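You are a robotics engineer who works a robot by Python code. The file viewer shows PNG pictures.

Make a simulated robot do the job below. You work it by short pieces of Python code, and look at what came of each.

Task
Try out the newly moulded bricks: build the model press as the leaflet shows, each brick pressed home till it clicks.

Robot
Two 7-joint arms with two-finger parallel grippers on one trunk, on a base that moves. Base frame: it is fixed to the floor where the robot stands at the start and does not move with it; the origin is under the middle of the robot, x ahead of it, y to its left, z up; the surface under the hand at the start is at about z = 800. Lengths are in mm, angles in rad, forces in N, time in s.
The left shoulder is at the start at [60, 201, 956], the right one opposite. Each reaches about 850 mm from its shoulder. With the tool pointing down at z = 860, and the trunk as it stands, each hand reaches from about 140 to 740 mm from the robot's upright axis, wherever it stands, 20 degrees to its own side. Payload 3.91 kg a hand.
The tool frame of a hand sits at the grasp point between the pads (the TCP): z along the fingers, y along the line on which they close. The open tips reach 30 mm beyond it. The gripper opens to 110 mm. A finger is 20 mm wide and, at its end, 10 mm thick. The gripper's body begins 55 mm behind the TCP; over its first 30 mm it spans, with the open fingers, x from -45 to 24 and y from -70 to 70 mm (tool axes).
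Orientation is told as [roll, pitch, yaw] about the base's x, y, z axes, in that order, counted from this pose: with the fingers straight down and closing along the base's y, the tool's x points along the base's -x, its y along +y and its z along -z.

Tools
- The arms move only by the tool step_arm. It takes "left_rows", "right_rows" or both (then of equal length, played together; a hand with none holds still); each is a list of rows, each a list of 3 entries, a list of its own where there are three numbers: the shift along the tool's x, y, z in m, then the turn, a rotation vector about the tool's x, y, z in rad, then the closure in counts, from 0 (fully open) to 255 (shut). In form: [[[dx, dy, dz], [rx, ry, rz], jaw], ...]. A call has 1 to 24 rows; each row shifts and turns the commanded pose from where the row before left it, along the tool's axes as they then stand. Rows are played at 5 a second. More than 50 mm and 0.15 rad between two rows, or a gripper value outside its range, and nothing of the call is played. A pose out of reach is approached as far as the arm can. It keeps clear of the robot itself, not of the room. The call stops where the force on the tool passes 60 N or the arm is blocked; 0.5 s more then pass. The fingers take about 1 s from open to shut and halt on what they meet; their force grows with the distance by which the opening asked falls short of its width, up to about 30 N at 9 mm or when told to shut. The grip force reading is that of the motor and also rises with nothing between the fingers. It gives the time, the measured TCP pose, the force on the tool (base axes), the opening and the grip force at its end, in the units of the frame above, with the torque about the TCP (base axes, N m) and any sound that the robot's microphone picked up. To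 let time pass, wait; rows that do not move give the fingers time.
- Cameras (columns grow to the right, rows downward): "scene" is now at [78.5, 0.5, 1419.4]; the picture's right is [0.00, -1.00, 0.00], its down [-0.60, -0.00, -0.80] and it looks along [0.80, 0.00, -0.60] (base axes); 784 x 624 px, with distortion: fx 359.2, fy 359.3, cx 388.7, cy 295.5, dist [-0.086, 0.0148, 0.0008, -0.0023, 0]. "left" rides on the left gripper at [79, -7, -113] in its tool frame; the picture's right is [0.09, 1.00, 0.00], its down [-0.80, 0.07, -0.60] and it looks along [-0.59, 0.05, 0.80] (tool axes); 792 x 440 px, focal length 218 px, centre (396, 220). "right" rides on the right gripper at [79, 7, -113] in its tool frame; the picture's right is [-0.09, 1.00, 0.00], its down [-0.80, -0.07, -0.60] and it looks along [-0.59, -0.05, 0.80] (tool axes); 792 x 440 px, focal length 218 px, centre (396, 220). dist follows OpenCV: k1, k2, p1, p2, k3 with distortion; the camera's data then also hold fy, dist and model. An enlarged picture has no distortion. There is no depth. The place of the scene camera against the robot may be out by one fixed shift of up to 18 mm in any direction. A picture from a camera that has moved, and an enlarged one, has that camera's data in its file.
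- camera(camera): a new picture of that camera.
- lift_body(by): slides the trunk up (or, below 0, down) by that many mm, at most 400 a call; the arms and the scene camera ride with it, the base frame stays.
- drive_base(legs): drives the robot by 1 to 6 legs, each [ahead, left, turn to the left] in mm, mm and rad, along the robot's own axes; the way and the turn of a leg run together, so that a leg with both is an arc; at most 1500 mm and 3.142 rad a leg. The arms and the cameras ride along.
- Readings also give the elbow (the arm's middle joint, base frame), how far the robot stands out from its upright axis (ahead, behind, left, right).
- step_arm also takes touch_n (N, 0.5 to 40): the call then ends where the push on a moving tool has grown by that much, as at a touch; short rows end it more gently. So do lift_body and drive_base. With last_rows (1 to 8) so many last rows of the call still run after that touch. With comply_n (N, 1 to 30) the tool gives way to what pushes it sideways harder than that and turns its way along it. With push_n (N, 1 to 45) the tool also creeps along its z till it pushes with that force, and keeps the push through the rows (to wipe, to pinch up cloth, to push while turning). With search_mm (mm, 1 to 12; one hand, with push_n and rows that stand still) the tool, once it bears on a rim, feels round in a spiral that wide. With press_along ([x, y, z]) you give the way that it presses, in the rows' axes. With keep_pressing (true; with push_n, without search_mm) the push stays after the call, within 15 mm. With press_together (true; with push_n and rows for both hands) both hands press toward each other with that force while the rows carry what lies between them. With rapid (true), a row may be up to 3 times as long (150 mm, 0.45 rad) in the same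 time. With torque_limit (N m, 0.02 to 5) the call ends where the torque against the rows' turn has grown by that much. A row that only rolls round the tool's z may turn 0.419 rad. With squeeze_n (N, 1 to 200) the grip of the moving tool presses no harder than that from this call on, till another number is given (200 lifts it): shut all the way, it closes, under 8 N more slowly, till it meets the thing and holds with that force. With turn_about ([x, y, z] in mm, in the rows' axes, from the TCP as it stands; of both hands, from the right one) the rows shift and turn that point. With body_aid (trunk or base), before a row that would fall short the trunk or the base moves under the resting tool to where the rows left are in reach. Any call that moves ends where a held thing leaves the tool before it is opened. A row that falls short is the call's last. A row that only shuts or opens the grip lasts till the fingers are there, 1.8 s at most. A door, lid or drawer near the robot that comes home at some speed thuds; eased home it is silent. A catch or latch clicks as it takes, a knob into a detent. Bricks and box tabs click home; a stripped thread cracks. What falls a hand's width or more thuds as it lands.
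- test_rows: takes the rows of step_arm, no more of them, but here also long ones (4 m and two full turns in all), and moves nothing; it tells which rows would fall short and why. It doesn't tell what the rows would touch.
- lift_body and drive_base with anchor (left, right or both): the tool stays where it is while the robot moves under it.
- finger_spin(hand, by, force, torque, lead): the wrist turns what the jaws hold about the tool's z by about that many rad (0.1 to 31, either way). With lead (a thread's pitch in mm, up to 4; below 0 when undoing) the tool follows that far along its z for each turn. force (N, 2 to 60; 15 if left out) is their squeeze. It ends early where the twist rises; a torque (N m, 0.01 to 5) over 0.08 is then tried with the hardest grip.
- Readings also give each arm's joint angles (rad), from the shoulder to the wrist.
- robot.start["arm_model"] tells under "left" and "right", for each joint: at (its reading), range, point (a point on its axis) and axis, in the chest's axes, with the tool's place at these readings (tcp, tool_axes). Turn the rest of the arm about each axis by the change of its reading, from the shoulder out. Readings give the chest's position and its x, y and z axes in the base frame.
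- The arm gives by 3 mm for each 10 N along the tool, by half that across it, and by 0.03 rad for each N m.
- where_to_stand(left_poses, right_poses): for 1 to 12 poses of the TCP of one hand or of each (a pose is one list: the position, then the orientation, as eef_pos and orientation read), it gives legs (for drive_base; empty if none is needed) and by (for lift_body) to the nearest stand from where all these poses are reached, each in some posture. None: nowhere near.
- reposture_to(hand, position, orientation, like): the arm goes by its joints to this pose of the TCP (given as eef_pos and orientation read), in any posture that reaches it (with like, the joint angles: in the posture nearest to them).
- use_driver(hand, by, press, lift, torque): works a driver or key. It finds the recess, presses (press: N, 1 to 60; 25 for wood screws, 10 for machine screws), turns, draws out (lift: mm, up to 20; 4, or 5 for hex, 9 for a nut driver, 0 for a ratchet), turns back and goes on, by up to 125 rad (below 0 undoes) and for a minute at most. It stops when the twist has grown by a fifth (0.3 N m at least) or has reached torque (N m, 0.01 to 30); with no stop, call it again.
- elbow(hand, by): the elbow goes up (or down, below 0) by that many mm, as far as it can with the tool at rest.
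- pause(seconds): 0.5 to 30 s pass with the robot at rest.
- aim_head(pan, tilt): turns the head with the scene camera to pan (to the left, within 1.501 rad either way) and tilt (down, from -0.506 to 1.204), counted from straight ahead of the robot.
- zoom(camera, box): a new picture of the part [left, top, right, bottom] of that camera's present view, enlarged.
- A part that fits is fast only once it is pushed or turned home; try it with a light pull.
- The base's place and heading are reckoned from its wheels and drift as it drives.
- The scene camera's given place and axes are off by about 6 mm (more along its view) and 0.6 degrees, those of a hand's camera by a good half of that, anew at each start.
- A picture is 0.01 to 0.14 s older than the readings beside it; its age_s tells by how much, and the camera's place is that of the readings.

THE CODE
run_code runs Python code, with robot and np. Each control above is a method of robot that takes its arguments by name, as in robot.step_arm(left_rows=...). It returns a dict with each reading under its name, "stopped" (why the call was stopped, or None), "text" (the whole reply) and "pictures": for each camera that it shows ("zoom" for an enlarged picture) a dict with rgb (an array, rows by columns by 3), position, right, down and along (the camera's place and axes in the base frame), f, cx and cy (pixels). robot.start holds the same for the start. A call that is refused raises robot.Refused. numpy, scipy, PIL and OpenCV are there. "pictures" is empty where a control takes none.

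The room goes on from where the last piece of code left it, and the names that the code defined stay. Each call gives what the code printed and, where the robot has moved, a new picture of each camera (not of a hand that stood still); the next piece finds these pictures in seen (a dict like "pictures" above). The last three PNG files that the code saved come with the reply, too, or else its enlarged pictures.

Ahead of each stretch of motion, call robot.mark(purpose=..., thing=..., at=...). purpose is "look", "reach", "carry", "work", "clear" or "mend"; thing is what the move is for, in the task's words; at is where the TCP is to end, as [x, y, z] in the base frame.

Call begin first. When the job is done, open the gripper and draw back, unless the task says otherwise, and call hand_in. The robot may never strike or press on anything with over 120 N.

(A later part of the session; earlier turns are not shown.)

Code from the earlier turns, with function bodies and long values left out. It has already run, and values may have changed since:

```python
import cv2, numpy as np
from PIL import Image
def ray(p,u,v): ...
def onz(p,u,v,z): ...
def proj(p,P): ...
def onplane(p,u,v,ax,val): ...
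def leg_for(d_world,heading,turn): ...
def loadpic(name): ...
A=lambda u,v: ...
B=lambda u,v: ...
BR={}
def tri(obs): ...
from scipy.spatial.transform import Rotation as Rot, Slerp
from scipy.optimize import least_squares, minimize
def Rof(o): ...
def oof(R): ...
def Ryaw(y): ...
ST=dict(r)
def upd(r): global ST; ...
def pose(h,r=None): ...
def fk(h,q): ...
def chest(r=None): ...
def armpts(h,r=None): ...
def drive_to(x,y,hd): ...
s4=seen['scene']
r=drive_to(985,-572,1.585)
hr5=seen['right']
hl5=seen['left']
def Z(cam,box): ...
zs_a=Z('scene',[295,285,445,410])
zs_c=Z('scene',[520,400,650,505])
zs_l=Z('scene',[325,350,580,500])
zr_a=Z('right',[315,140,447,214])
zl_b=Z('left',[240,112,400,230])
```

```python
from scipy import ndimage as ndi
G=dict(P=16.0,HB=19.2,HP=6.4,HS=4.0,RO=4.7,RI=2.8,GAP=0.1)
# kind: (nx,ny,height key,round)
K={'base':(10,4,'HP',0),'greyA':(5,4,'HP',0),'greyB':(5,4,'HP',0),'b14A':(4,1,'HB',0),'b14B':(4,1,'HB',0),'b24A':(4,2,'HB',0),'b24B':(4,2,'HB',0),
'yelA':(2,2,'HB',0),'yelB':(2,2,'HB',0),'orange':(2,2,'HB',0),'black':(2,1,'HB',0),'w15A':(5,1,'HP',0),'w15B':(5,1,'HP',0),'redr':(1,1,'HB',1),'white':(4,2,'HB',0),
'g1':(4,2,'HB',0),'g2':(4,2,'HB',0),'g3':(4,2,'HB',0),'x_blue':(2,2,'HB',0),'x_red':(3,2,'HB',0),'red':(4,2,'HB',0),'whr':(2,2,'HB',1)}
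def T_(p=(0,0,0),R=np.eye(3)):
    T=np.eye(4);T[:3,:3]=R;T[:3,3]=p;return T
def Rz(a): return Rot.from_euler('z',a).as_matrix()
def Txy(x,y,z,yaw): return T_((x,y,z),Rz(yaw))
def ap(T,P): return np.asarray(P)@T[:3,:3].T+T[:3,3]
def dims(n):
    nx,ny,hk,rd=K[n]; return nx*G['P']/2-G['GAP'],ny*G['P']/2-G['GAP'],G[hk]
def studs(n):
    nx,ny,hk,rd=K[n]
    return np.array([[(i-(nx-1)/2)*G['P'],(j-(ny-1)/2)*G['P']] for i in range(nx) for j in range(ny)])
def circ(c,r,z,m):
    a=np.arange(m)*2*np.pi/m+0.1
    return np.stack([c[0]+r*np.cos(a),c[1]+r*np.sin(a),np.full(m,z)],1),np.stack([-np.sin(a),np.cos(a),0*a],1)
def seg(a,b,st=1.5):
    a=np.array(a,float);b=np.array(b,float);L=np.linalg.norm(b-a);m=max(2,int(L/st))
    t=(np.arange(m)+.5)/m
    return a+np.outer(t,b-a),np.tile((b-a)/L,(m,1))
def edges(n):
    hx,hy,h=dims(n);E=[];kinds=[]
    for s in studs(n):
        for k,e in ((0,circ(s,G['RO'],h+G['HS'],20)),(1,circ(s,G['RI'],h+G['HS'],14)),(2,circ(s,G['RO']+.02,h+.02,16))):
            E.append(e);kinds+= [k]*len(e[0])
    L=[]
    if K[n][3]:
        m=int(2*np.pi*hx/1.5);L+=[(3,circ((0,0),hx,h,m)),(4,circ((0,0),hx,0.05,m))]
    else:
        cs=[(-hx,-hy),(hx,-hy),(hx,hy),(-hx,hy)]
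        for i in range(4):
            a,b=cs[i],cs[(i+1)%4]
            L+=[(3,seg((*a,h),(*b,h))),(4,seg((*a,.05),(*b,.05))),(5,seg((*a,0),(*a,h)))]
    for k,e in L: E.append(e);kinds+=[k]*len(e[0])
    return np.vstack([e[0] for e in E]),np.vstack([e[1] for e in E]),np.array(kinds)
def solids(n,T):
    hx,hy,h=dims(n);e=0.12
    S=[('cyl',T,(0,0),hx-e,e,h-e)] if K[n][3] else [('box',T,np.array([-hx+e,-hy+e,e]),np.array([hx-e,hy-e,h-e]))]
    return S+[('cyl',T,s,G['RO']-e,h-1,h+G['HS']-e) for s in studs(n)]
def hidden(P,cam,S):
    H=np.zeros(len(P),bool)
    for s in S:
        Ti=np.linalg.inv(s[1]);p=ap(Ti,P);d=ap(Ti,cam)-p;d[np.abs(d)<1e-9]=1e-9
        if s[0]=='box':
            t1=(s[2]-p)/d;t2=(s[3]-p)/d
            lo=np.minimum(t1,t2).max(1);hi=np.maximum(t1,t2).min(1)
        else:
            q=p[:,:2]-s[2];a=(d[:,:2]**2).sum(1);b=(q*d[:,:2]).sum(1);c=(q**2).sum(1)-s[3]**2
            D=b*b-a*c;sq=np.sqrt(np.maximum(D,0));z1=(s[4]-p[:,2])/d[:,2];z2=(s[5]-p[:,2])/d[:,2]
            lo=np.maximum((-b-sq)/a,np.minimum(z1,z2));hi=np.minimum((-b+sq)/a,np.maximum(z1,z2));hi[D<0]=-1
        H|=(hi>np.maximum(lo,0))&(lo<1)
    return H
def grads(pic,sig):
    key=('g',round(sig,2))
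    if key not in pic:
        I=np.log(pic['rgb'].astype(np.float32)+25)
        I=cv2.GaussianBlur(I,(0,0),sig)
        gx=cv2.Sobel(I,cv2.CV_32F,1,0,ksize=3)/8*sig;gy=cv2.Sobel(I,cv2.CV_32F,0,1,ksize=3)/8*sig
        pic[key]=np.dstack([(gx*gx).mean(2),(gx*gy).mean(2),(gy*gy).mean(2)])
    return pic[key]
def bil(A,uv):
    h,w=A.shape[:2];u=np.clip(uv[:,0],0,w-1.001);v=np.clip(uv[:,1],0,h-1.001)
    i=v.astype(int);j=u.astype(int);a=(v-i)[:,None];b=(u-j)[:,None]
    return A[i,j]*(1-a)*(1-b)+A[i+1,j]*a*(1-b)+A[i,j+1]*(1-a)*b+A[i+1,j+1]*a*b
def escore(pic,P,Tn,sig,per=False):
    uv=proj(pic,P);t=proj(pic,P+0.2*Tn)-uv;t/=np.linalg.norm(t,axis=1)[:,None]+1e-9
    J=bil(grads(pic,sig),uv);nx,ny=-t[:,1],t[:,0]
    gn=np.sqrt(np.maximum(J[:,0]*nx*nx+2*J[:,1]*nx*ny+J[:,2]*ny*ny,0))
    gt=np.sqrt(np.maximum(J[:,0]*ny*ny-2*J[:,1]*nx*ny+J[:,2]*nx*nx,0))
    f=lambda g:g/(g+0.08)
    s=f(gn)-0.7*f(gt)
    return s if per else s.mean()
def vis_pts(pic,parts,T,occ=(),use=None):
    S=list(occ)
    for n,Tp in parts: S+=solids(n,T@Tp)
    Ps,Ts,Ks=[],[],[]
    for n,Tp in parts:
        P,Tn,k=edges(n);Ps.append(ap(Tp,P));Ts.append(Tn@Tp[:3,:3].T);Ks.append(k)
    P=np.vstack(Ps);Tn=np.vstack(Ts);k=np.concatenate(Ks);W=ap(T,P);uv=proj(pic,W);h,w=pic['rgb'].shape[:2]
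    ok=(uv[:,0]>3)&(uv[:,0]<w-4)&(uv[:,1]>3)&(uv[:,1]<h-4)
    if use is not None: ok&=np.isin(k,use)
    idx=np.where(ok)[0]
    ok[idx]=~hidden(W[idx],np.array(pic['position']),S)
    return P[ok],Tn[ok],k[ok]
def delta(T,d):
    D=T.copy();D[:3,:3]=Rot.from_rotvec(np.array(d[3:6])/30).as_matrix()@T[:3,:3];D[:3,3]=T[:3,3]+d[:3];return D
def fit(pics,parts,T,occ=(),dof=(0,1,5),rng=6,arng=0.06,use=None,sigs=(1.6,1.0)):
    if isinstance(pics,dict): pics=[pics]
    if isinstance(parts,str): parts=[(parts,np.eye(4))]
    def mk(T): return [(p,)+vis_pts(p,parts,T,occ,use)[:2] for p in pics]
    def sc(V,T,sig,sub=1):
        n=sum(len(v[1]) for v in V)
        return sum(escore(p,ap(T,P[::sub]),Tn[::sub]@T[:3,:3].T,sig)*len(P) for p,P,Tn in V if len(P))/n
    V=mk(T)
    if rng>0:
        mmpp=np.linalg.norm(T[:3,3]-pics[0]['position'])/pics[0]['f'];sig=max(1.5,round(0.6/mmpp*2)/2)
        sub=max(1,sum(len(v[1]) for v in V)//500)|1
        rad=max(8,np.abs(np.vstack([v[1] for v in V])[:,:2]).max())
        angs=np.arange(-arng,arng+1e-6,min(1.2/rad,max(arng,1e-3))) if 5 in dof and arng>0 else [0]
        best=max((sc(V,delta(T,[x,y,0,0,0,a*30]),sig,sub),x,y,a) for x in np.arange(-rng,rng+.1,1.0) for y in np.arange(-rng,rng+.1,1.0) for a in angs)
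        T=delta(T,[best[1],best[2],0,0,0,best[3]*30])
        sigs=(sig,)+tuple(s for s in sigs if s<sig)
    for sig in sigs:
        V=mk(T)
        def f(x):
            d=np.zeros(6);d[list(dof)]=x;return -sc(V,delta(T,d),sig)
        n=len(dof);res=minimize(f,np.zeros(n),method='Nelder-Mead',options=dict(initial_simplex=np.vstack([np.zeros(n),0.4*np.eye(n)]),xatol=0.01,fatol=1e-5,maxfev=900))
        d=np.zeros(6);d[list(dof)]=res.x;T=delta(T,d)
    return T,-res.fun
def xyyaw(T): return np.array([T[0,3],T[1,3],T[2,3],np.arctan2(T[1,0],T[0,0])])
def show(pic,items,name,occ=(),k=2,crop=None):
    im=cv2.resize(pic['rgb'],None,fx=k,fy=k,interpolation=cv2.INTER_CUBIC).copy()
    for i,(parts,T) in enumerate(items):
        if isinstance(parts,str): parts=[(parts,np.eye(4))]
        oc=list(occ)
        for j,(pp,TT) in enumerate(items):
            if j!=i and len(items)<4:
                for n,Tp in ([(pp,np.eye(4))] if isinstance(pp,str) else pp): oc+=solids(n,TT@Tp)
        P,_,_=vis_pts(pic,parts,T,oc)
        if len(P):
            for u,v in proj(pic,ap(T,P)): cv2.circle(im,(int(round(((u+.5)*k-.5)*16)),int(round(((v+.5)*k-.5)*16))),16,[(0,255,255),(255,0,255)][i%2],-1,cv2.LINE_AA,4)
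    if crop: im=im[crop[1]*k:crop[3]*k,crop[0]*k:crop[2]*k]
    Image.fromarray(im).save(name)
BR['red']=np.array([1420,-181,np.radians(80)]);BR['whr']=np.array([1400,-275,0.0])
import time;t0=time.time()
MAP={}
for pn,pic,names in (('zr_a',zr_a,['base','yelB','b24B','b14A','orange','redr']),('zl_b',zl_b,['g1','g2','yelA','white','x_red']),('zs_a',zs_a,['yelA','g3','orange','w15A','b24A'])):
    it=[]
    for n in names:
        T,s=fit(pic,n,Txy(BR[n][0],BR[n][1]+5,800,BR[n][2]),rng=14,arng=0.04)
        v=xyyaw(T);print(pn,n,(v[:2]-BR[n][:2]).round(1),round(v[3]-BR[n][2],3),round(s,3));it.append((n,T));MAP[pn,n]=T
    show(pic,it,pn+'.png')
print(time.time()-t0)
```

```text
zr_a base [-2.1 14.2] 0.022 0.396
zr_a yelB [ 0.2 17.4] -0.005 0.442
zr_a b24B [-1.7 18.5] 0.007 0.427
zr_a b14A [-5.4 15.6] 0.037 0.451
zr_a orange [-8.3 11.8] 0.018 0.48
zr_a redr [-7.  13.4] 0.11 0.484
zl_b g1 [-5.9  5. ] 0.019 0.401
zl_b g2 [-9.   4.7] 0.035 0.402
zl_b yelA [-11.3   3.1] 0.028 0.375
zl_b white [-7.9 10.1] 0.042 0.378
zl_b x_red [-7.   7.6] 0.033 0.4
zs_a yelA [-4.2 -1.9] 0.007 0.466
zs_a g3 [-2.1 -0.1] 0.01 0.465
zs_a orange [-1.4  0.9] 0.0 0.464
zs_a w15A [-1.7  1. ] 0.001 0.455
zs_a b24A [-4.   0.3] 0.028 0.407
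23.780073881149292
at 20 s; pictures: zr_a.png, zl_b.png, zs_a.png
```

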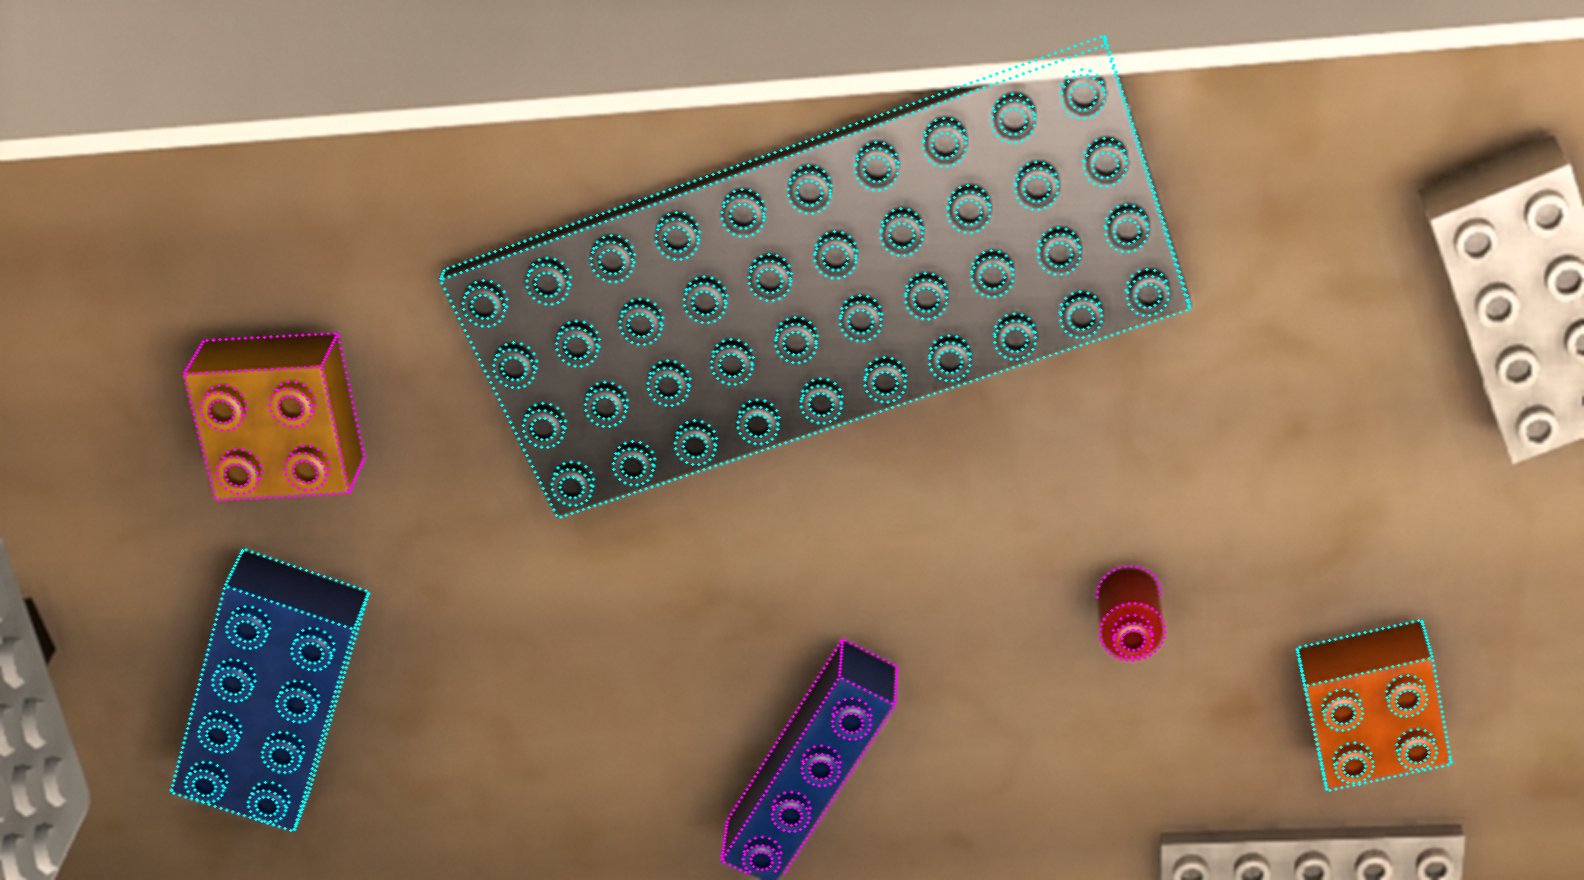

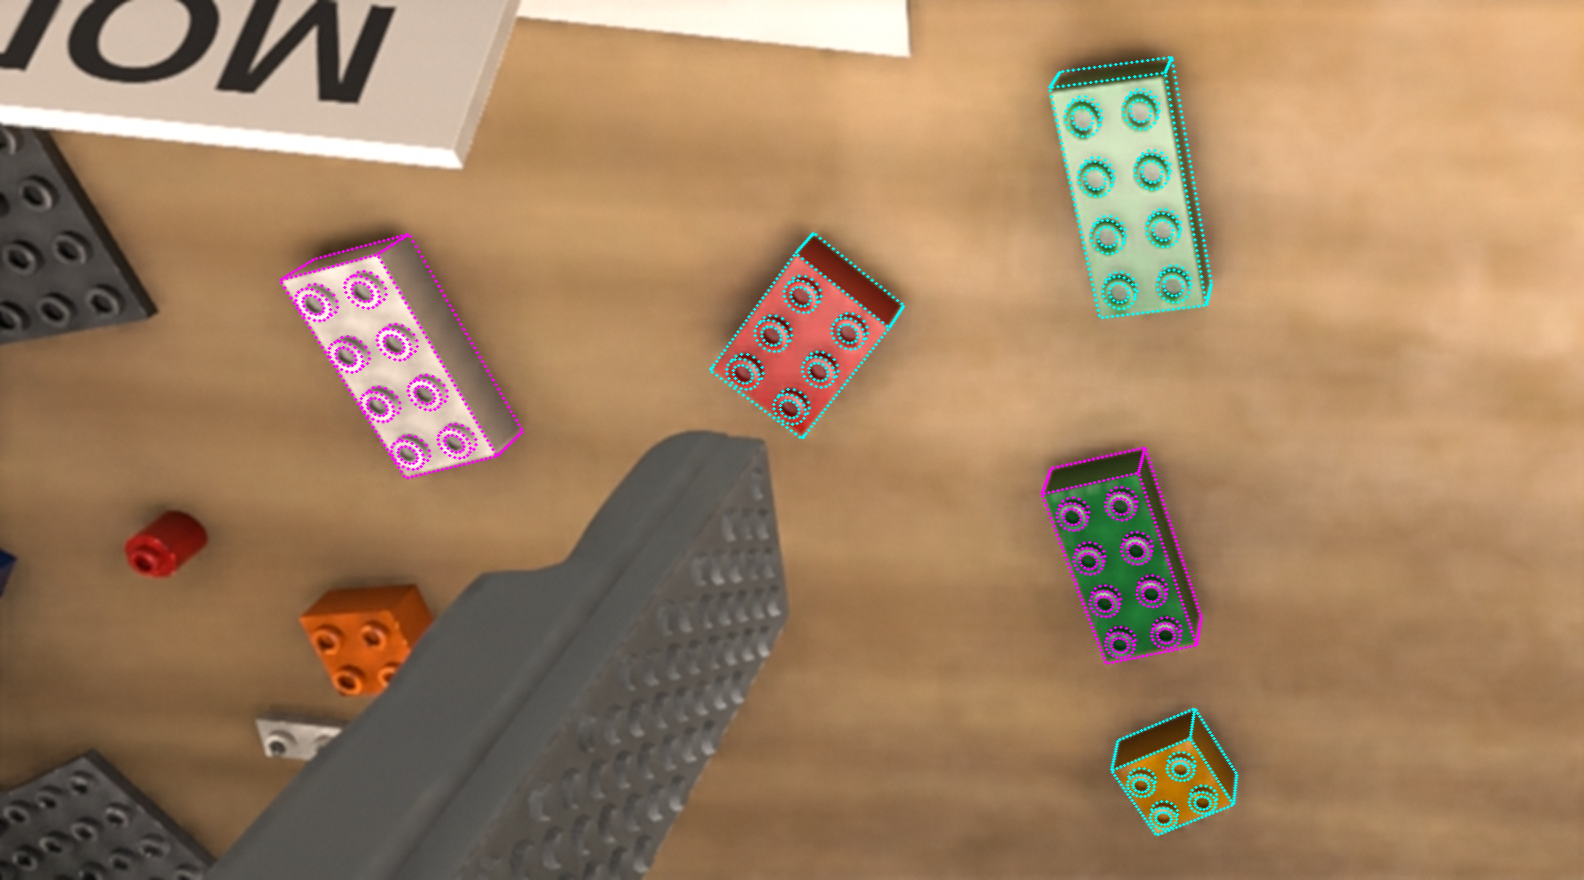

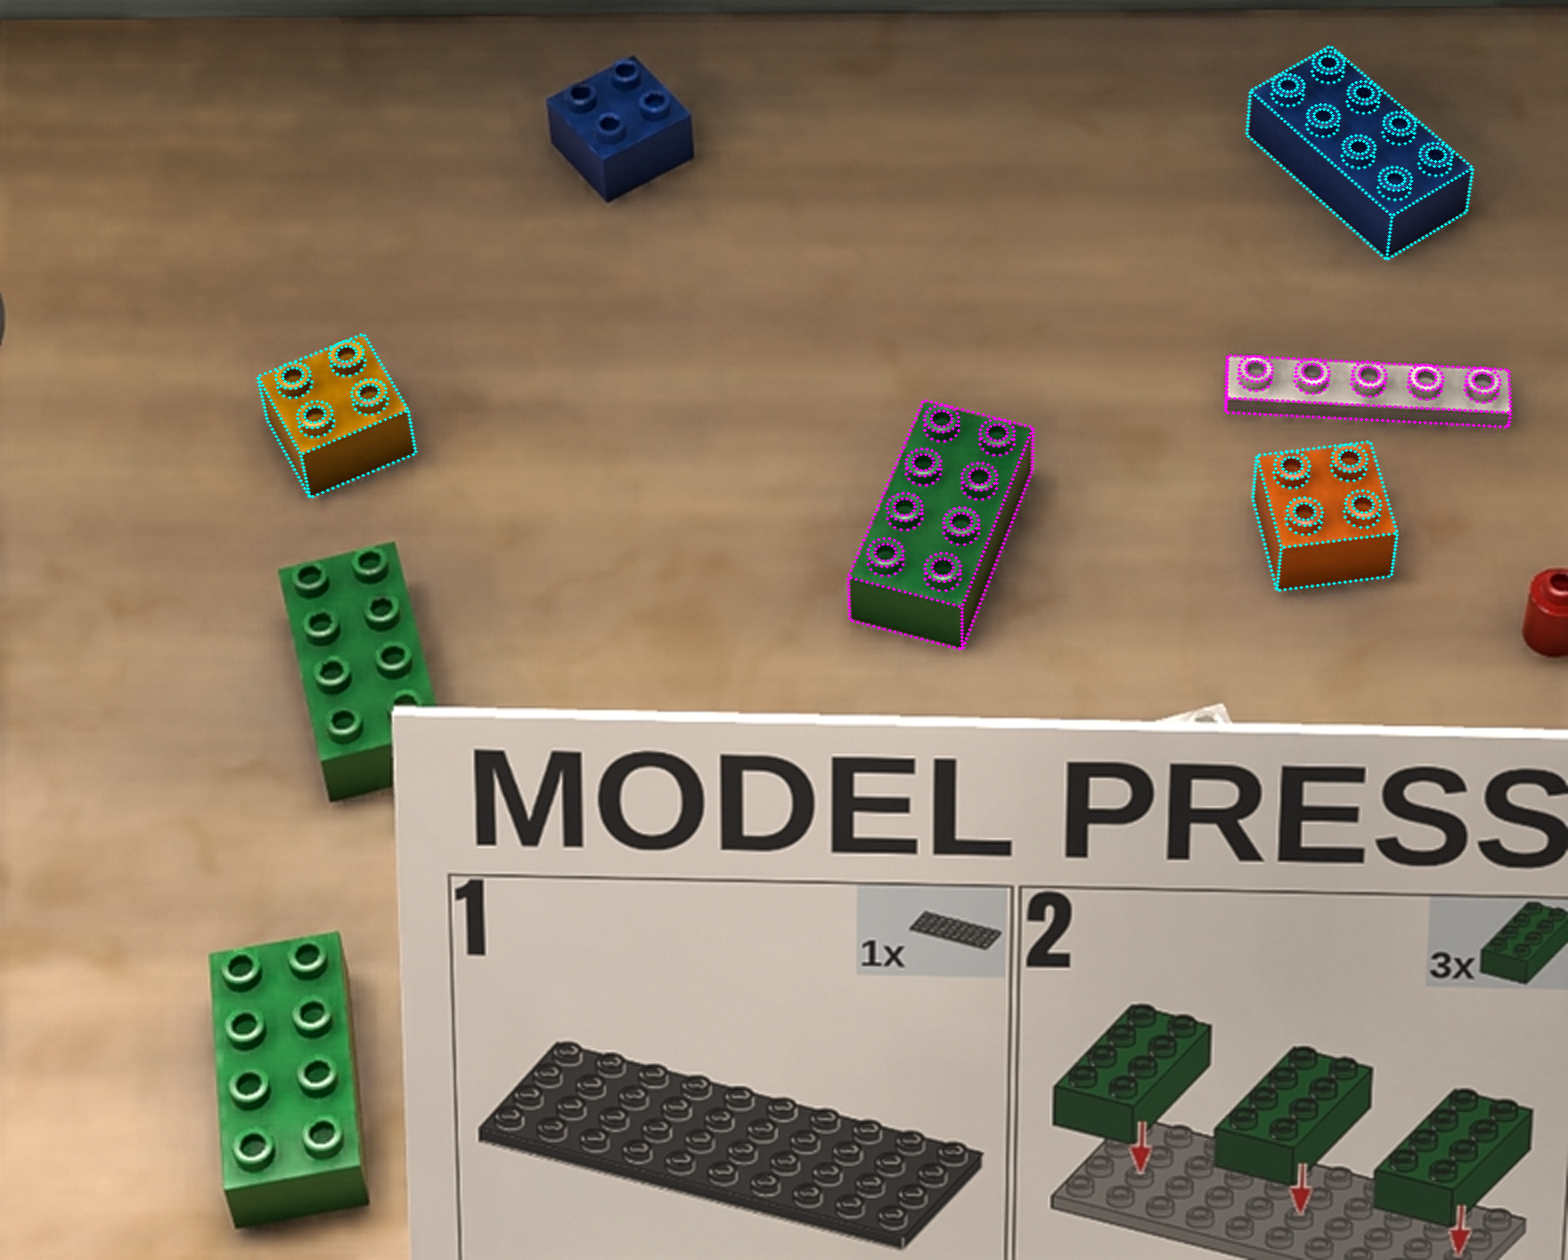

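```python
for pn,pic,n in (('zr_a',zr_a,'base'),('zr_a',zr_a,'b24B'),('zl_b',zl_b,'g1'),('zl_b',zl_b,'white')):
    T0=MAP[pn,n];o=pic['position'];out=[]
    for z in (788,792,796,800,804,808,812):
        T=T0.copy();T[:3,3]=o+(T0[:3,3]-o)*(z-o[2])/(800-o[2])
        T,s=fit(pic,n,T,rng=0,sigs=(1.0,));out.append(round(s,4))
    print(n,out)
def path_rows(p0,R0_,wps,jaw0,vmax=44.,wmax=0.135,rad=60.,ease=True):
    """wps: list of (pos,R,jaw). Rounded polyline, eased; returns rows and poses"""
    P=[np.array(p0,float)]+[np.array(w[0],float) for w in wps];Rs=[R0_]+[w[1] for w in wps];J=[jaw0]+[w[2] for w in wps]
    L=[max(np.linalg.norm(P[i+1]-P[i])/vmax,Rot.from_matrix(Rs[i].T@Rs[i+1]).magnitude()/wmax,1e-3) for i in range(len(P)-1)]
    S=np.concatenate([[0],np.cumsum(L)]);tot=S[-1]
    sl=Slerp(S,Rot.from_matrix(np.array(Rs)));P=np.array(P)
    lin=lambda s:np.array([np.interp(s,S,P[:,k]) for k in range(3)])
    def pos(s):
        for i in range(1,len(P)-1):
            w=min(rad/vmax,L[i-1]/2,L[i]/2)
            if abs(s-S[i])<w:
                t=(s-S[i]+w)/(2*w);return (1-t)**2*lin(S[i]-w)+2*t*(1-t)*P[i]+t*t*lin(S[i]+w)
        return lin(s)
    if ease:
        n=max(2,int(np.ceil(tot+1.4)));w=np.ones(n)
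        if n>=4: w[0]=.5;w[-1]=.35;w[-2]=.75
    else: n=max(1,int(np.ceil(tot)));w=np.ones(n)
    ss=np.minimum(np.cumsum(w)/w.sum()*tot,tot)
    rows=[];poses=[];p,R=P[0],Rs[0]
    for s in ss:
        q=pos(s);Q=sl(s).as_matrix()
        rows.append([(R.T@(q-p)/1000).tolist(),Rot.from_matrix(R.T@Q).as_rotvec().tolist(),int(round(np.interp(s,S,J)))])
        p,R=q,Q;poses.append((q,Q))
    return rows,poses
def jaw_of(w): return int(round(255*(1-w/110)))
JAW={'left':0,'right':0}
def plan(h,wps,**k): return path_rows(*pose(h),wps,JAW[h],**k)
rows,ps=plan('right',[((1190,0,1190),Ryaw(2.5),20),((1200,-5,900),Ryaw(np.pi+.258),jaw_of(84))])
print(len(rows))
t=robot.test_rows(right_rows=rows);print(t)
```

```text
base [np.float64(0.31), np.float64(0.3396), np.float64(0.362), np.float64(0.3961), np.float64(0.4109), np.float64(0.3903), np.float64(0.3495)]
b24B [np.float64(0.4027), np.float64(0.4149), np.float64(0.4234), np.float64(0.4272), np.float64(0.4246), np.float64(0.4167), np.float64(0.4009)]
g1 [np.float64(0.4134), np.float64(0.4168), np.float64(0.4128), np.float64(0.4011), np.float64(0.3859), np.float64(0.3697), np.float64(0.35)]
white [np.float64(0.3639), np.float64(0.3747), np.float64(0.3798), np.float64(0.378), np.float64(0.367), np.float64(0.3487), np.float64(0.3275)]
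15
{'stopped': None, 'text': 'every row is in reach', 'every row is in reach': '', 'pictures': {}}
at 20 s; pictures: scene
```

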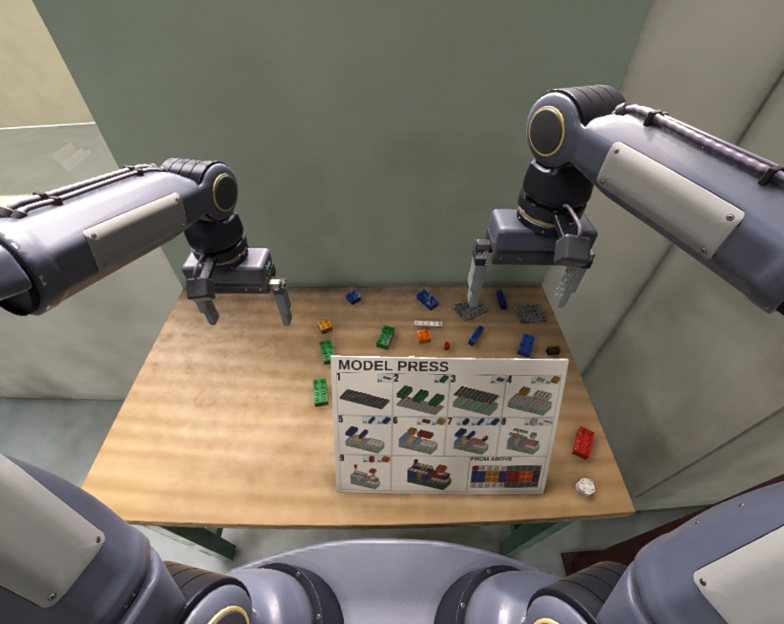

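```python
def long_rows(h,wps):
    p,R=pose(h);rows=[]
    for q,Q in wps:
        q=np.array(q,float)
        rows.append([(R.T@(q-p)/1000).tolist(),Rot.from_matrix(R.T@Q).as_rotvec().tolist(),0]);p,R=q,Q
    return rows
# hand turned so that the camera is away from the chest
for z in (900,750,650):
    Rq=Ryaw(0.3)
    wps=[((900,-200,1100),Rq),((987,-250,z),Rq)]+[((987,y,z),Rq) for y in range(-270,-480,-15)]
    t=robot.test_rows(left_rows=long_rows('left',wps));print(z,t['text'][:600]);print()
```

```text
900 left hand would fall short: row 7, 8, 9, 10, 11, 12, 13, 14, 15, 16 (row 7: the arm would meet the robot's body; short by 15.0 mm and 0.0 rad; the last pose is in reach with the trunk moved by -150.0 mm; with body_aid the robot looks for a place from which the rows are in reach)

750 left hand would fall short: row 9, 10, 11, 12, 13, 14, 15, 16 (row 9: the arm would meet the robot's body; short by 14.0 mm and 0.0 rad; the last pose is in reach with the trunk moved by -300.0 mm; with body_aid the robot looks for a place from which the rows are in reach)

650 left hand would fall short: row 11, 12, 13, 14, 15, 16 (row 11: the arm would meet the robot's body; short by 15.0 mm and 0.0 rad; the last pose is in reach with the trunk moved by -400.0 mm; with body_aid the robot looks for a place from which the rows are in reach)
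at 20 s; pictures: scene
```

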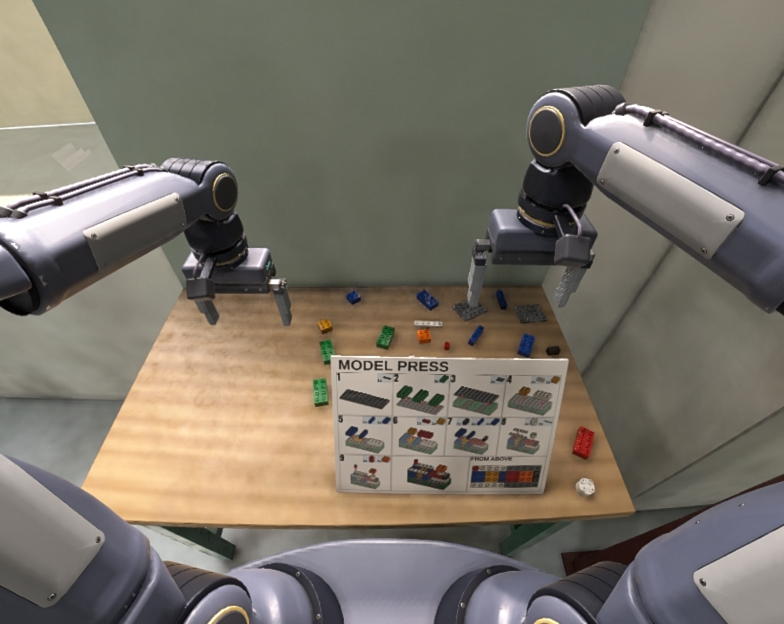

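```python
import re
def probe(z,ang,h='left'):
    # fingers level, pointing at the robot's axis from direction ang (world)
    c=np.array([987.,-567,z]);u=np.array([np.cos(ang),np.sin(ang),0])
    zt=-u;xt=np.array([0,0,-1.]);yt=np.cross(zt,xt);Rq=np.stack([xt,yt,zt],1)
    ds=np.arange(300,95,-10)
    mid=Slerp([0,1],Rot.from_matrix([pose(h)[1],Rq]))(0.5).as_matrix()
    wps=[(c+u*400+[0,0,150],mid),(c+u*320,Rq)]+[(c+u*d,Rq) for d in ds]
    rows=long_rows(h,wps)
    for x in rows: x[2]=255
    t=robot.test_rows(**{h+'_rows':rows})['text']
    m=re.search(r'\(row (\d+): ([^;]*); short by ([\d.]+)',t)
    if not m: return t
    k=int(m.group(1))
    return (ds[k-3]+float(m.group(3))-30 if k>=3 else None,m.group(2))
for ang in (np.pi/2,np.pi/2+0.6):
    for z in (980,930,880,840,800,760):
        print(round(ang,2),z,probe(z,ang))
```

```text
1.57 980 (None, 'the arm would meet the other arm')
1.57 930 (None, 'the arm would meet the other arm')
1.57 880 (None, 'the arm would meet the other arm')
1.57 840 (None, 'joint 6 at its end (1 is at the shoulder)')
1.57 800 (None, 'joint 6 at its end (1 is at the shoulder)')
1.57 760 (None, 'joint 6 at its end (1 is at the shoulder)')
2.17 980 (np.float64(264.0), "the arm would meet the robot's body")
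2.17 930 (np.float64(264.0), "the arm would meet the robot's body")
2.17 880 (np.float64(235.0), "the arm would meet the robot's body")
2.17 840 every row is in reach
2.17 800 every row is in reach
2.17 760 every row is in reach
at 20 s; pictures: scene
```

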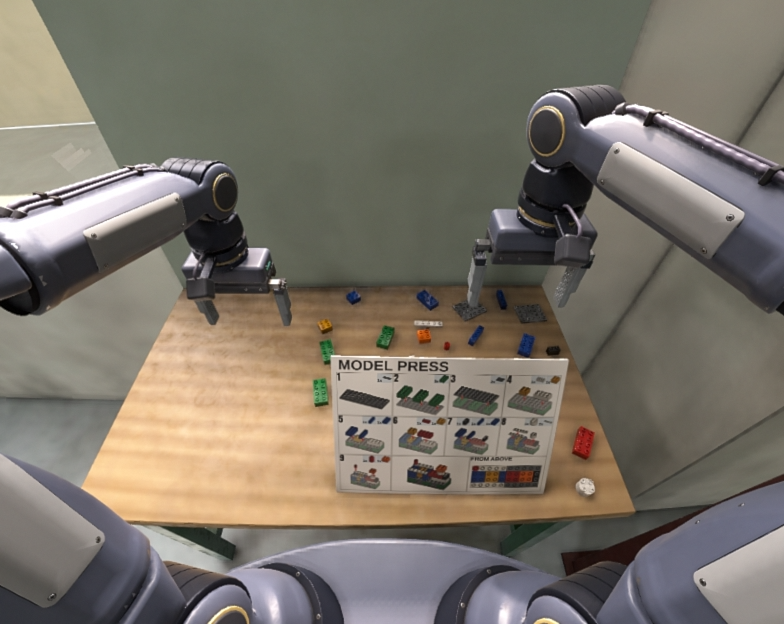

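```python
def probe2(z,ang,off=0,h='left',d0=200,d1=-10):
    u=np.array([np.cos(ang),np.sin(ang),0]);v=np.array([-u[1],u[0],0]);c=np.array([987.,-567,z])+off*v
    zt=-u;xt=np.array([0,0,-1.]);yt=np.cross(zt,xt);Rq=np.stack([xt,yt,zt],1)
    ds=np.linspace(d0,d1,21)
    mid=Slerp([0,1],Rot.from_matrix([pose(h)[1],Rq]))(0.5).as_matrix()
    wps=[(c+u*400+[0,0,150],mid),(c+u*320,Rq)]+[(c+u*d,Rq) for d in ds]
    rows=long_rows(h,wps)
    for x in rows: x[2]=255
    t=robot.test_rows(**{h+'_rows':rows})['text']
    m=re.search(r'\(row (\d+): ([^;]*); short by ([\d.]+)',t)
    if not m: return t
    k=int(m.group(1))
    return (round(ds[k-3]+float(m.group(3))-30) if k>=3 else None,m.group(2))
for ang in (np.pi/2+0.35,np.pi/2+0.6,np.pi/2+1.0,np.pi/2+1.5):
    for z in (865,850,830,790,760):
        print(round(ang-np.pi/2,2),z,probe2(z,ang))
```

```text
0.35 865 (110, "the arm would meet the robot's body")
0.35 850 (110, "the arm would meet the robot's body")
0.35 830 every row is in reach
0.35 790 every row is in reach
0.35 760 every row is in reach
0.6 865 (142, "the arm would meet the robot's body")
0.6 850 (142, "the arm would meet the robot's body")
0.6 830 (-32, "the arm would meet the robot's body")
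0.6 790 every row is in reach
0.6 760 every row is in reach
1.0 865 (201, "the arm would meet the robot's body")
1.0 850 (201, "the arm would meet the robot's body")
1.0 830 every row is in reach
1.0 790 every row is in reach
1.0 760 every row is in reach
1.5 865 (150, "the arm would meet the robot's body")
1.5 850 (150, 'joint 2, 3 at its end (1 is at the shoulder)')
1.5 830 every row is in reach
1.5 790 every row is in reach
1.5 760 every row is in reach
at 20 s; pictures: scene
```

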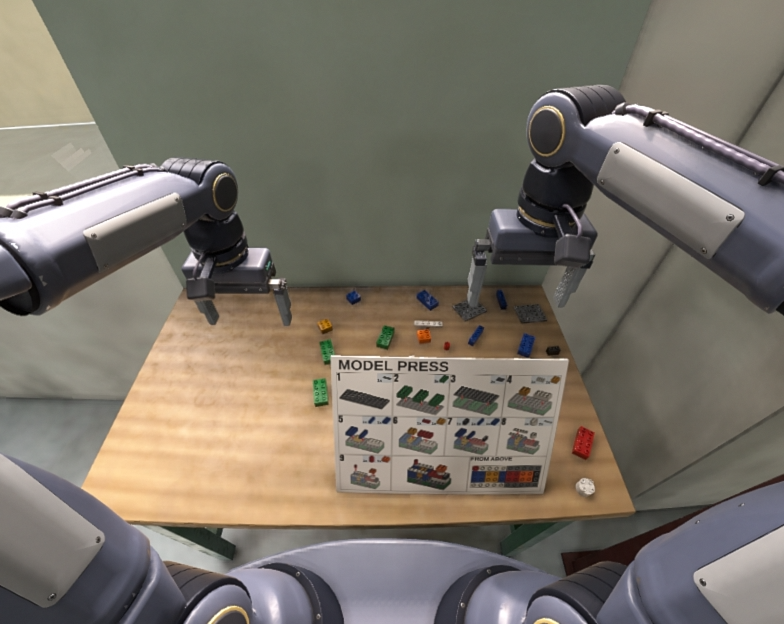

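```python
L2=lambda u,v:(u/2,v/2)
TL,e1=tri([(zs_l,*L2(41,193)),(hr5,600.5,130.5),(hl5,275,133)])
TR,e2=tri([(zs_l,*L2(1467,220)),(hr5,295.5,152.5)])
BL,e3=tri([(zs_l,*L2(71,1018)),(hr5,535.5,11)])
BRc,e4=tri([(zs_l,*L2(1332,1050)),(hr5,318,33)])
print(TL.round(),e1,TR.round(),e2,BL.round(),e3,BRc.round(),e4)
print('scene only',onz(zs_l,*L2(71,1018),803).round(),onz(zs_l,*L2(1332,1050),803).round(),onz(zs_l,*L2(41,193),1062).round(),onz(zs_l,*L2(1467,220),1062).round())
# map in present frame, from hand cameras
src=[];dst=[]
for (pn,n),T in MAP.items():
    if pn!='zs_a': src.append(BR[n][:2]);dst.append(T[:2,3])
def rigid2(src,dst):
    src=np.array(src);dst=np.array(dst);a=src-src.mean(0);b=dst-dst.mean(0)
    th=np.arctan2((a[:,0]*b[:,1]-a[:,1]*b[:,0]).sum(),(a*b).sum());R=Rz(th)[:2,:2]
    return th,dst.mean(0)-R@src.mean(0)
th,tt=rigid2(src,dst);print(th,tt)
W={n:Txy(*(Rz(th)[:2,:2]@v[:2]+tt),800,v[2]+th) for n,v in BR.items()}
for n,bx,pic in (('red',None,zs_c),('whr',None,zs_c)):
    T,s=fit(pic,n,Txy(BR[n][0],BR[n][1]+8,800,BR[n][2]),rng=12,arng=0.2 if n=='red' else 0.8);W[n]=T;print(n,s)
show(zs_c,[('red',W['red']),('whr',W['whr'])],'a.png',k=1)
for n,T in W.items(): print(n,xyyaw(T)[:2].round(),round(np.degrees(xyyaw(T)[3]),1))
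```

```text
[ 879. -133. 1063.] [4.8, 3.3, 2.4] [1314. -130. 1042.] [3.8, 3.8] [ 878. -288.  803.] [3.9, 3.9] [1308. -291.  781.] [3.8, 3.8]
scene only [ 881. -291.  803.] [1303. -298.  803.] [ 882. -137. 1062.] [1306. -143. 1062.]
0.025788486645340912 [ -4.60075893 -16.48158379]
red 0.29107233271099536
whr 0.18210165795272248
base [1198.   -5.] 15.1
greyA [1212.  224.] 30.2
greyB [1389.  209.] 8.0
b14A [1214.  119.] -125.6
b14B [1312.  257.] -86.9
b24A [1090.  251.] -52.6
b24B [1345.   87.] -115.5
yelB [1325.   14.] -89.4
black [1415.   71.] 9.0
w15B [1390.  -61.] -119.5
w15A [1087.  163.] -2.0
orange [1072.  113.] -79.4
redr [1132.   81.] 1.5
white [1038.    9.] -72.0
g3 [969. 108.] -106.4
g2 [819.  56.] -71.9
g1 [818. -62.] -77.3
yelA [800. 142.] -59.1
x_blue [869. 255.] -53.3
x_red [915. -10.] -128.3
red [1427. -182.] 59.1
whr [1393. -274.] -9.8
at 20 s; pictures: a.png
```

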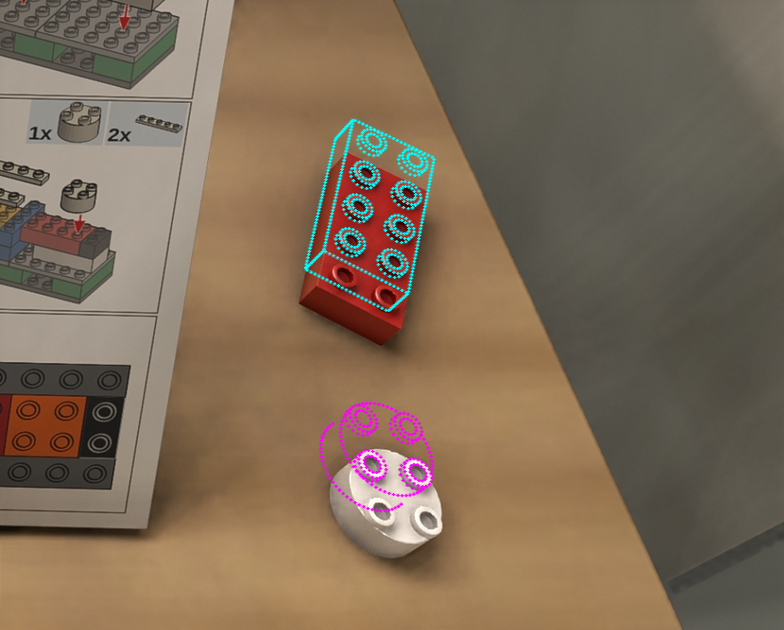

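```python
for n,g in (('red',(1419,-196,1.03)),('whr',(1390,-290,-0.17))):
    T,s=fit(zs_c,n,Txy(g[0],g[1],800,g[2]),rng=5,arng=0.1);print(n,xyyaw(T).round(2),s)
    T[:2,3]+=[2,12];W[n]=T
LEAF=dict(TL=np.array([880,-134,1064.]),TR=np.array([1309,-132,1064.]),BL=np.array([880,-289,803.]),BR=np.array([1308,-287,803.]))
def leafpts():
    a,b=np.meshgrid(np.linspace(0,1,60),np.linspace(0,1,40));a=a.ravel()[:,None];b=b.ravel()[:,None]
    P=(LEAF['TL']*(1-a)+LEAF['TR']*a)*b+(LEAF['BL']*(1-a)+LEAF['BR']*a)*(1-b)
    foot=np.array([[x,y,803] for x in np.linspace(LEAF['BL'][0],LEAF['BR'][0],40) for y in LEAF['BL'][1]+np.array([150,175,198])])
    sup=np.array([[LEAF['BL'][0]+dx,LEAF['BL'][1]+190-t*80,803+t*190] for dx in (60,370) for t in np.linspace(0,1,20)])
    return np.vstack([P,foot,sup])
def segd(P,a,b):
    d=b-a;t=np.clip((P-a)@d/(d@d),0,1);return np.linalg.norm(P-a-t[:,None]*d,axis=1)
def boxd(P,p,R,lo,hi):
    q=(P-p)@R;return np.linalg.norm(np.maximum(np.maximum(np.array(lo)-q,q-np.array(hi)),0),axis=1)
def shoulder(h,st): 
    return np.array([st[0],st[1],1140.])+Rz(st[2])@np.array([58.5,201.4 if h=='left' else -201.4,0])
def elbow_at(h,S,Wr,sw):
    d=Wr-S;D=np.linalg.norm(d)
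    if D>649: return None
    u=d/D;a=(338**2-312**2+D*D)/(2*D);hh=np.sqrt(338**2-a*a)
    up=np.array([0,0,1.])-u*u[2];up/=np.linalg.norm(up);out=np.cross(u,up)*(1 if h=='right' else -1)
    return S+a*u+hh*(np.cos(sw)*up+np.sin(sw)*out)
def swivel(h,S,E,Wr):
    u=(Wr-S)/np.linalg.norm(Wr-S);up=np.array([0,0,1.])-u*u[2];up/=np.linalg.norm(up);out=np.cross(u,up)*(1 if h=='right' else -1)
    return np.arctan2((E-S)@out,(E-S)@up)
def clear(S,E,p,R,LP=None):
    LP=leafpts() if LP is None else LP;Wr=p-205*R[:,2]
    return dict(up=(segd(LP,S,E)-66).min(),fore=(segd(LP,E,Wr)-54).min(),wrist=(segd(LP,Wr,p-110*R[:,2])-48).min(),
      body=boxd(LP,p,R,(-30,-66,-110),(30,66,-55)).min(),cam=boxd(LP,p,R,(60,-25,-140),(102,25,-95)).min(),fing=boxd(LP,p,R,(-10,-62,-55),(10,62,30)).min())
def status(h='right'):
    pts,tcp,R=armpts(h);p,R=pose(h)
    print(h,'t',ST['t'],'tcp',p,'ori',ST[h+'_orientation'],'F',ST[h+'_contact_force'],'w',ST[h+'_width'],'gf',ST[h+'_grasp_force'],'\n  q',ST[h+'_joint angles'],'swivel',round(swivel(h,pts[1],pts[3],pts[5]),2),'chest z',ST['chest position'][2],{k:round(v) for k,v in clear(pts[1],pts[3],p,R).items()})
status('right');status('left')
stC=(930,-492,np.radians(112))
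for n,T in W.items():
    if n[0]=='x': continue
    p=np.array([T[0,3],T[1,3],832]);S=shoulder('right',stC);o=[]
    for sw in (0,0.3,0.6):
        E=elbow_at('right',S,p+[0,0,205],sw)
        if E is None: o.append(None);continue
        c=clear(S,E,p,Ryaw(np.pi));o.append((round(c['up']),round(c['fore'])))
    print(n,round(np.linalg.norm((p-S)[:2])),o)
```

```text
red [ 1.41905e+03 -1.95720e+02  8.00000e+02  1.03000e+00] 0.4559593685000602
whr [ 1.39073e+03 -2.89850e+02  8.00000e+02 -1.80000e-01] 0.45874041750185424
right t 20.3 tcp [1153.4 -155.3 1262. ] ori [0.0, 0.005, 1.578] F [0.5, 0.1, 0.0] w 110.0 gf 0.0 
  q [-0.258, 0.209, 0.159, 1.475, -0.353, 1.607, 0.431] swivel 0.49 chest z 1140.4 {'up': 295, 'fore': 350, 'wrist': 261, 'body': 253, 'cam': 305, 'fing': 168}
left t 20.3 tcp [ 756.2 -124.4 1177. ] ori [0.001, 0.005, 1.578] F [-0.1, -0.2, 0.1] w 110.0 gf 0.0 
  q [-0.147, 0.271, 0.003, 1.592, -0.356, 1.349, 0.243] swivel 0.41 chest z 1140.4 {'up': 308, 'fore': 287, 'wrist': 207, 'body': 178, 'cam': 236, 'fing': 103}
base 372 [(131, 60), (133, 54), (128, 44)]
greyA 598 [(51, 114), (49, 105), (40, 88)]
greyB 642 [None, None, None]
b14A 496 [(103, 131), (102, 121), (93, 101)]
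b14B 656 [None, None, None]
b24A 613 [(36, 103), (33, 99), (26, 89)]
b24B 515 [(103, 105), (107, 90), (101, 73)]
yelB 441 [(127, 67), (134, 56), (134, 42)]
black 538 [(99, 90), (103, 82), (98, 73)]
w15B 422 [(142, 32), (155, 33), (164, 34)]
w15A 525 [(90, 145), (86, 141), (74, 125)]
orange 476 [(107, 134), (102, 132), (89, 121)]
redr 445 [(115, 120), (113, 115), (102, 102)]
white 376 [(128, 73), (122, 74), (108, 72)]
g3 487 [(106, 128), (98, 131), (83, 127)]
g2 501 [(111, 90), (99, 99), (80, 104)]
g1 408 [(142, 22), (125, 23), (101, 24)]
yelA 584 [(67, 100), (60, 106), (47, 103)]
red 372 [(166, 61), (170, 62), (170, 62)]
whr 310 [(170, 86), (170, 86), (170, 86)]
at 20 s; pictures: none, as the robot has not moved
```

```python
robot.mark(purpose='reach',thing='base plate',at=[931,-47,1262])
r=drive_to(*stC)
print(r['text'])
```

```text
t: 22.2
left_eef_pos: [551.0, -162.2, 1176.3]
left_orientation: [0.001, 0.001, 1.958]
left_contact_force: [-0.4, 0.2, -0.1]
left_wrist_torque: [-0.01, 0.01, -0.02]
left_width: 110.0
left_grasp_force: 0.1
left_joint angles: [-0.147, 0.271, 0.003, 1.592, -0.356, 1.349, 0.243]
left_elbow: [597.5, -461.8, 1451.3]
right_eef_pos: [930.1, -45.1, 1263.1]
right_orientation: [0.0, 0.002, 1.956]
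right_contact_force: [-0.1, -0.4, 0.1]
right_wrist_torque: [0.01, 0.02, 0.02]
right_width: 110.0
right_grasp_force: 0.0
right_joint angles: [-0.258, 0.209, 0.159, 1.475, -0.353, 1.607, 0.431]
right_elbow: [1159.9, -259.5, 1455.5]
trunk travel left (down, up): [-585.0, 5.0]
robot x, y, heading: [929.7, -494.2, 1.961]
stands out: [493.0, 287.0, 368.0, 372.0]
chest position: [928.9, -488.4, 1140.6]
chest axes: [[-0.3761, 0.9266, -0.0018], [-0.9266, -0.3761, -0.0002], [-0.0009, 0.0016, 1.0]]
head pan, tilt: [0.0, 0.798]
at 22 s; pictures: scene, right, left
```

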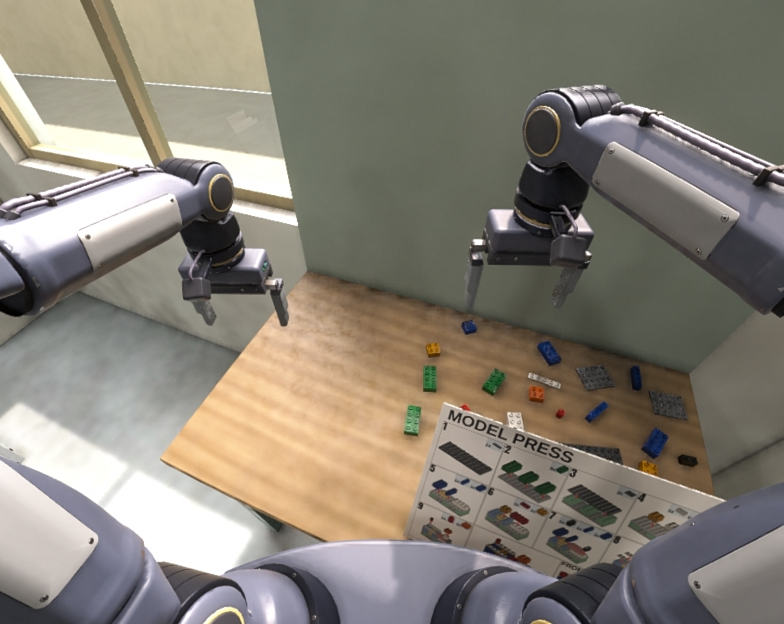

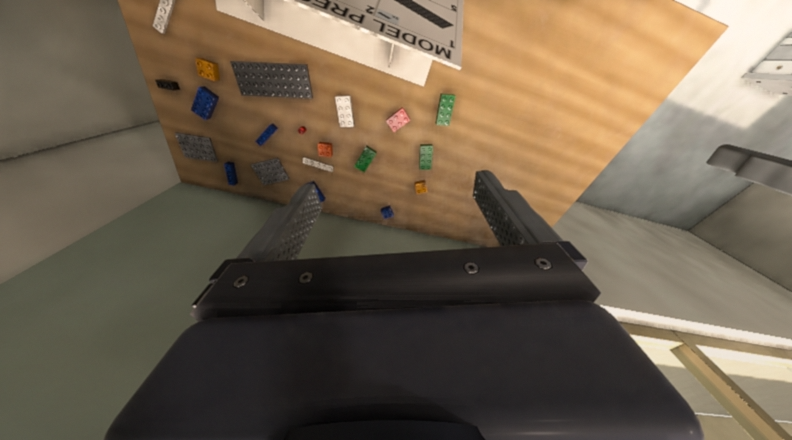

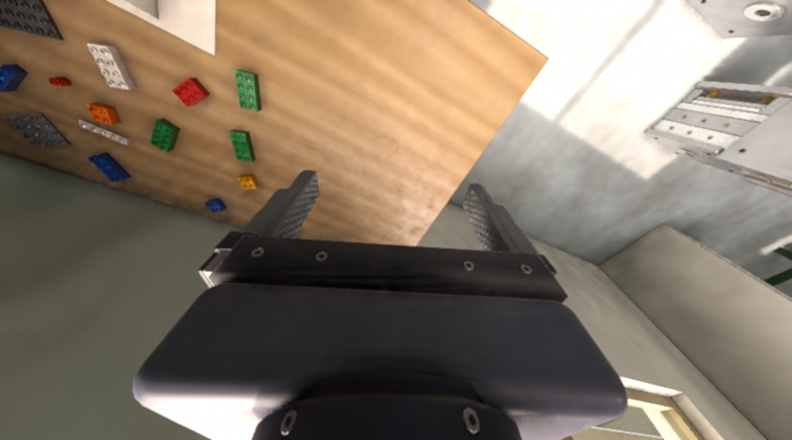

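```python
CAMN={'right':(np.array([79.,7,-113]),),'left':(np.array([79.,-7,-113]),)}
def allpts(parts,T):
    if isinstance(parts,str): parts=[(parts,np.eye(4))]
    o=[]
    for n,Tp in parts:
        hx,hy,h=dims(n);o.append(ap(T@Tp,[[a*hx,b*hy,c] for a in(-1,1) for b in(-1,1) for c in(0,h+4)]))
    return np.vstack(o)
def zoom_on(cam,full,P,margin=8,minw=132):
    uv=proj(full,P);h,w=full['rgb'].shape[:2]
    lo=np.clip(uv.min(0)-margin,0,[w,h]);hi=np.clip(uv.max(0)+margin,0,[w,h]);c=(lo+hi)/2
    bw=max(hi[0]-lo[0],(hi[1]-lo[1])*w/h,minw);bw=min(bw,w);bh=bw*h/w
    c=np.clip(c,[bw/2,bh/2],[w-bw/2,h-bh/2])
    return Z(cam,[c[0]-bw/2,c[1]-bh/2,c[0]+bw/2,c[1]+bh/2])
OBS=[]
full=seen['right'];grp=[['base','yelB'],['b24B','black','b14A'],['greyB','b14B','greyA'],['white','orange','redr','w15A'],['g1','x_red'],['g2','g3','yelA'],['w15B']]
tiles=[]
for g in grp:
    pic=zoom_on('right',full,np.vstack([allpts(n,W[n]) for n in g]));it=[]
    for n in g:
        T,s=fit(pic,n,W[n],rng=6,arng=0.04);d=xyyaw(T)-xyyaw(W[n]);print(n,d.round(2),round(s,3));it.append((n,T));OBS.append(dict(stand=0,n=n,pic=pic,T=T,st=dict(ST)));W[n]=T
    show(pic,it,'t.png',k=1);tiles.append(np.array(Image.open('t.png')))
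tiles.append(np.zeros_like(tiles[0]))
Image.fromarray(np.vstack([np.hstack(tiles[i:i+2]) for i in range(0,8,2)])).save('a.png')
```

```text
base [ 4.37 -1.95  0.   -0.  ] 0.393
yelB [ 7.16 -1.86  0.   -0.03] 0.437
b24B [ 7.02 -1.24  0.   -0.02] 0.443
black [ 7.73 -1.59  0.   -0.03] 0.471
b14A [ 4.2  -0.69  0.    0.01] 0.419
greyB [ 6.85 -0.2   0.   -0.  ] 0.393
b14B [ 5.16  0.48  0.   -0.  ] 0.394
greyA [ 3.06 -0.25  0.   -0.  ] 0.386
white [ 0.89 -1.69  0.    0.02] 0.359
orange [ 1.07 -0.86  0.   -0.01] 0.437
redr [ 1.78 -0.68  0.   -0.02] 0.428
w15A [ 1.59 -0.56  0.   -0.01] 0.432
g1 [-2.26 -1.87  0.   -0.  ] 0.408
x_red [-0.71 -2.13  0.    0.  ] 0.453
g2 [-2.59 -0.97  0.    0.01] 0.432
g3 [-0.62 -0.78  0.   -0.  ] 0.439
yelA [-3.04 -0.71  0.   -0.  ] 0.459
w15B [ 8.26 -3.22  0.   -0.  ] 0.475
at 22 s; pictures: t.png, a.png
```

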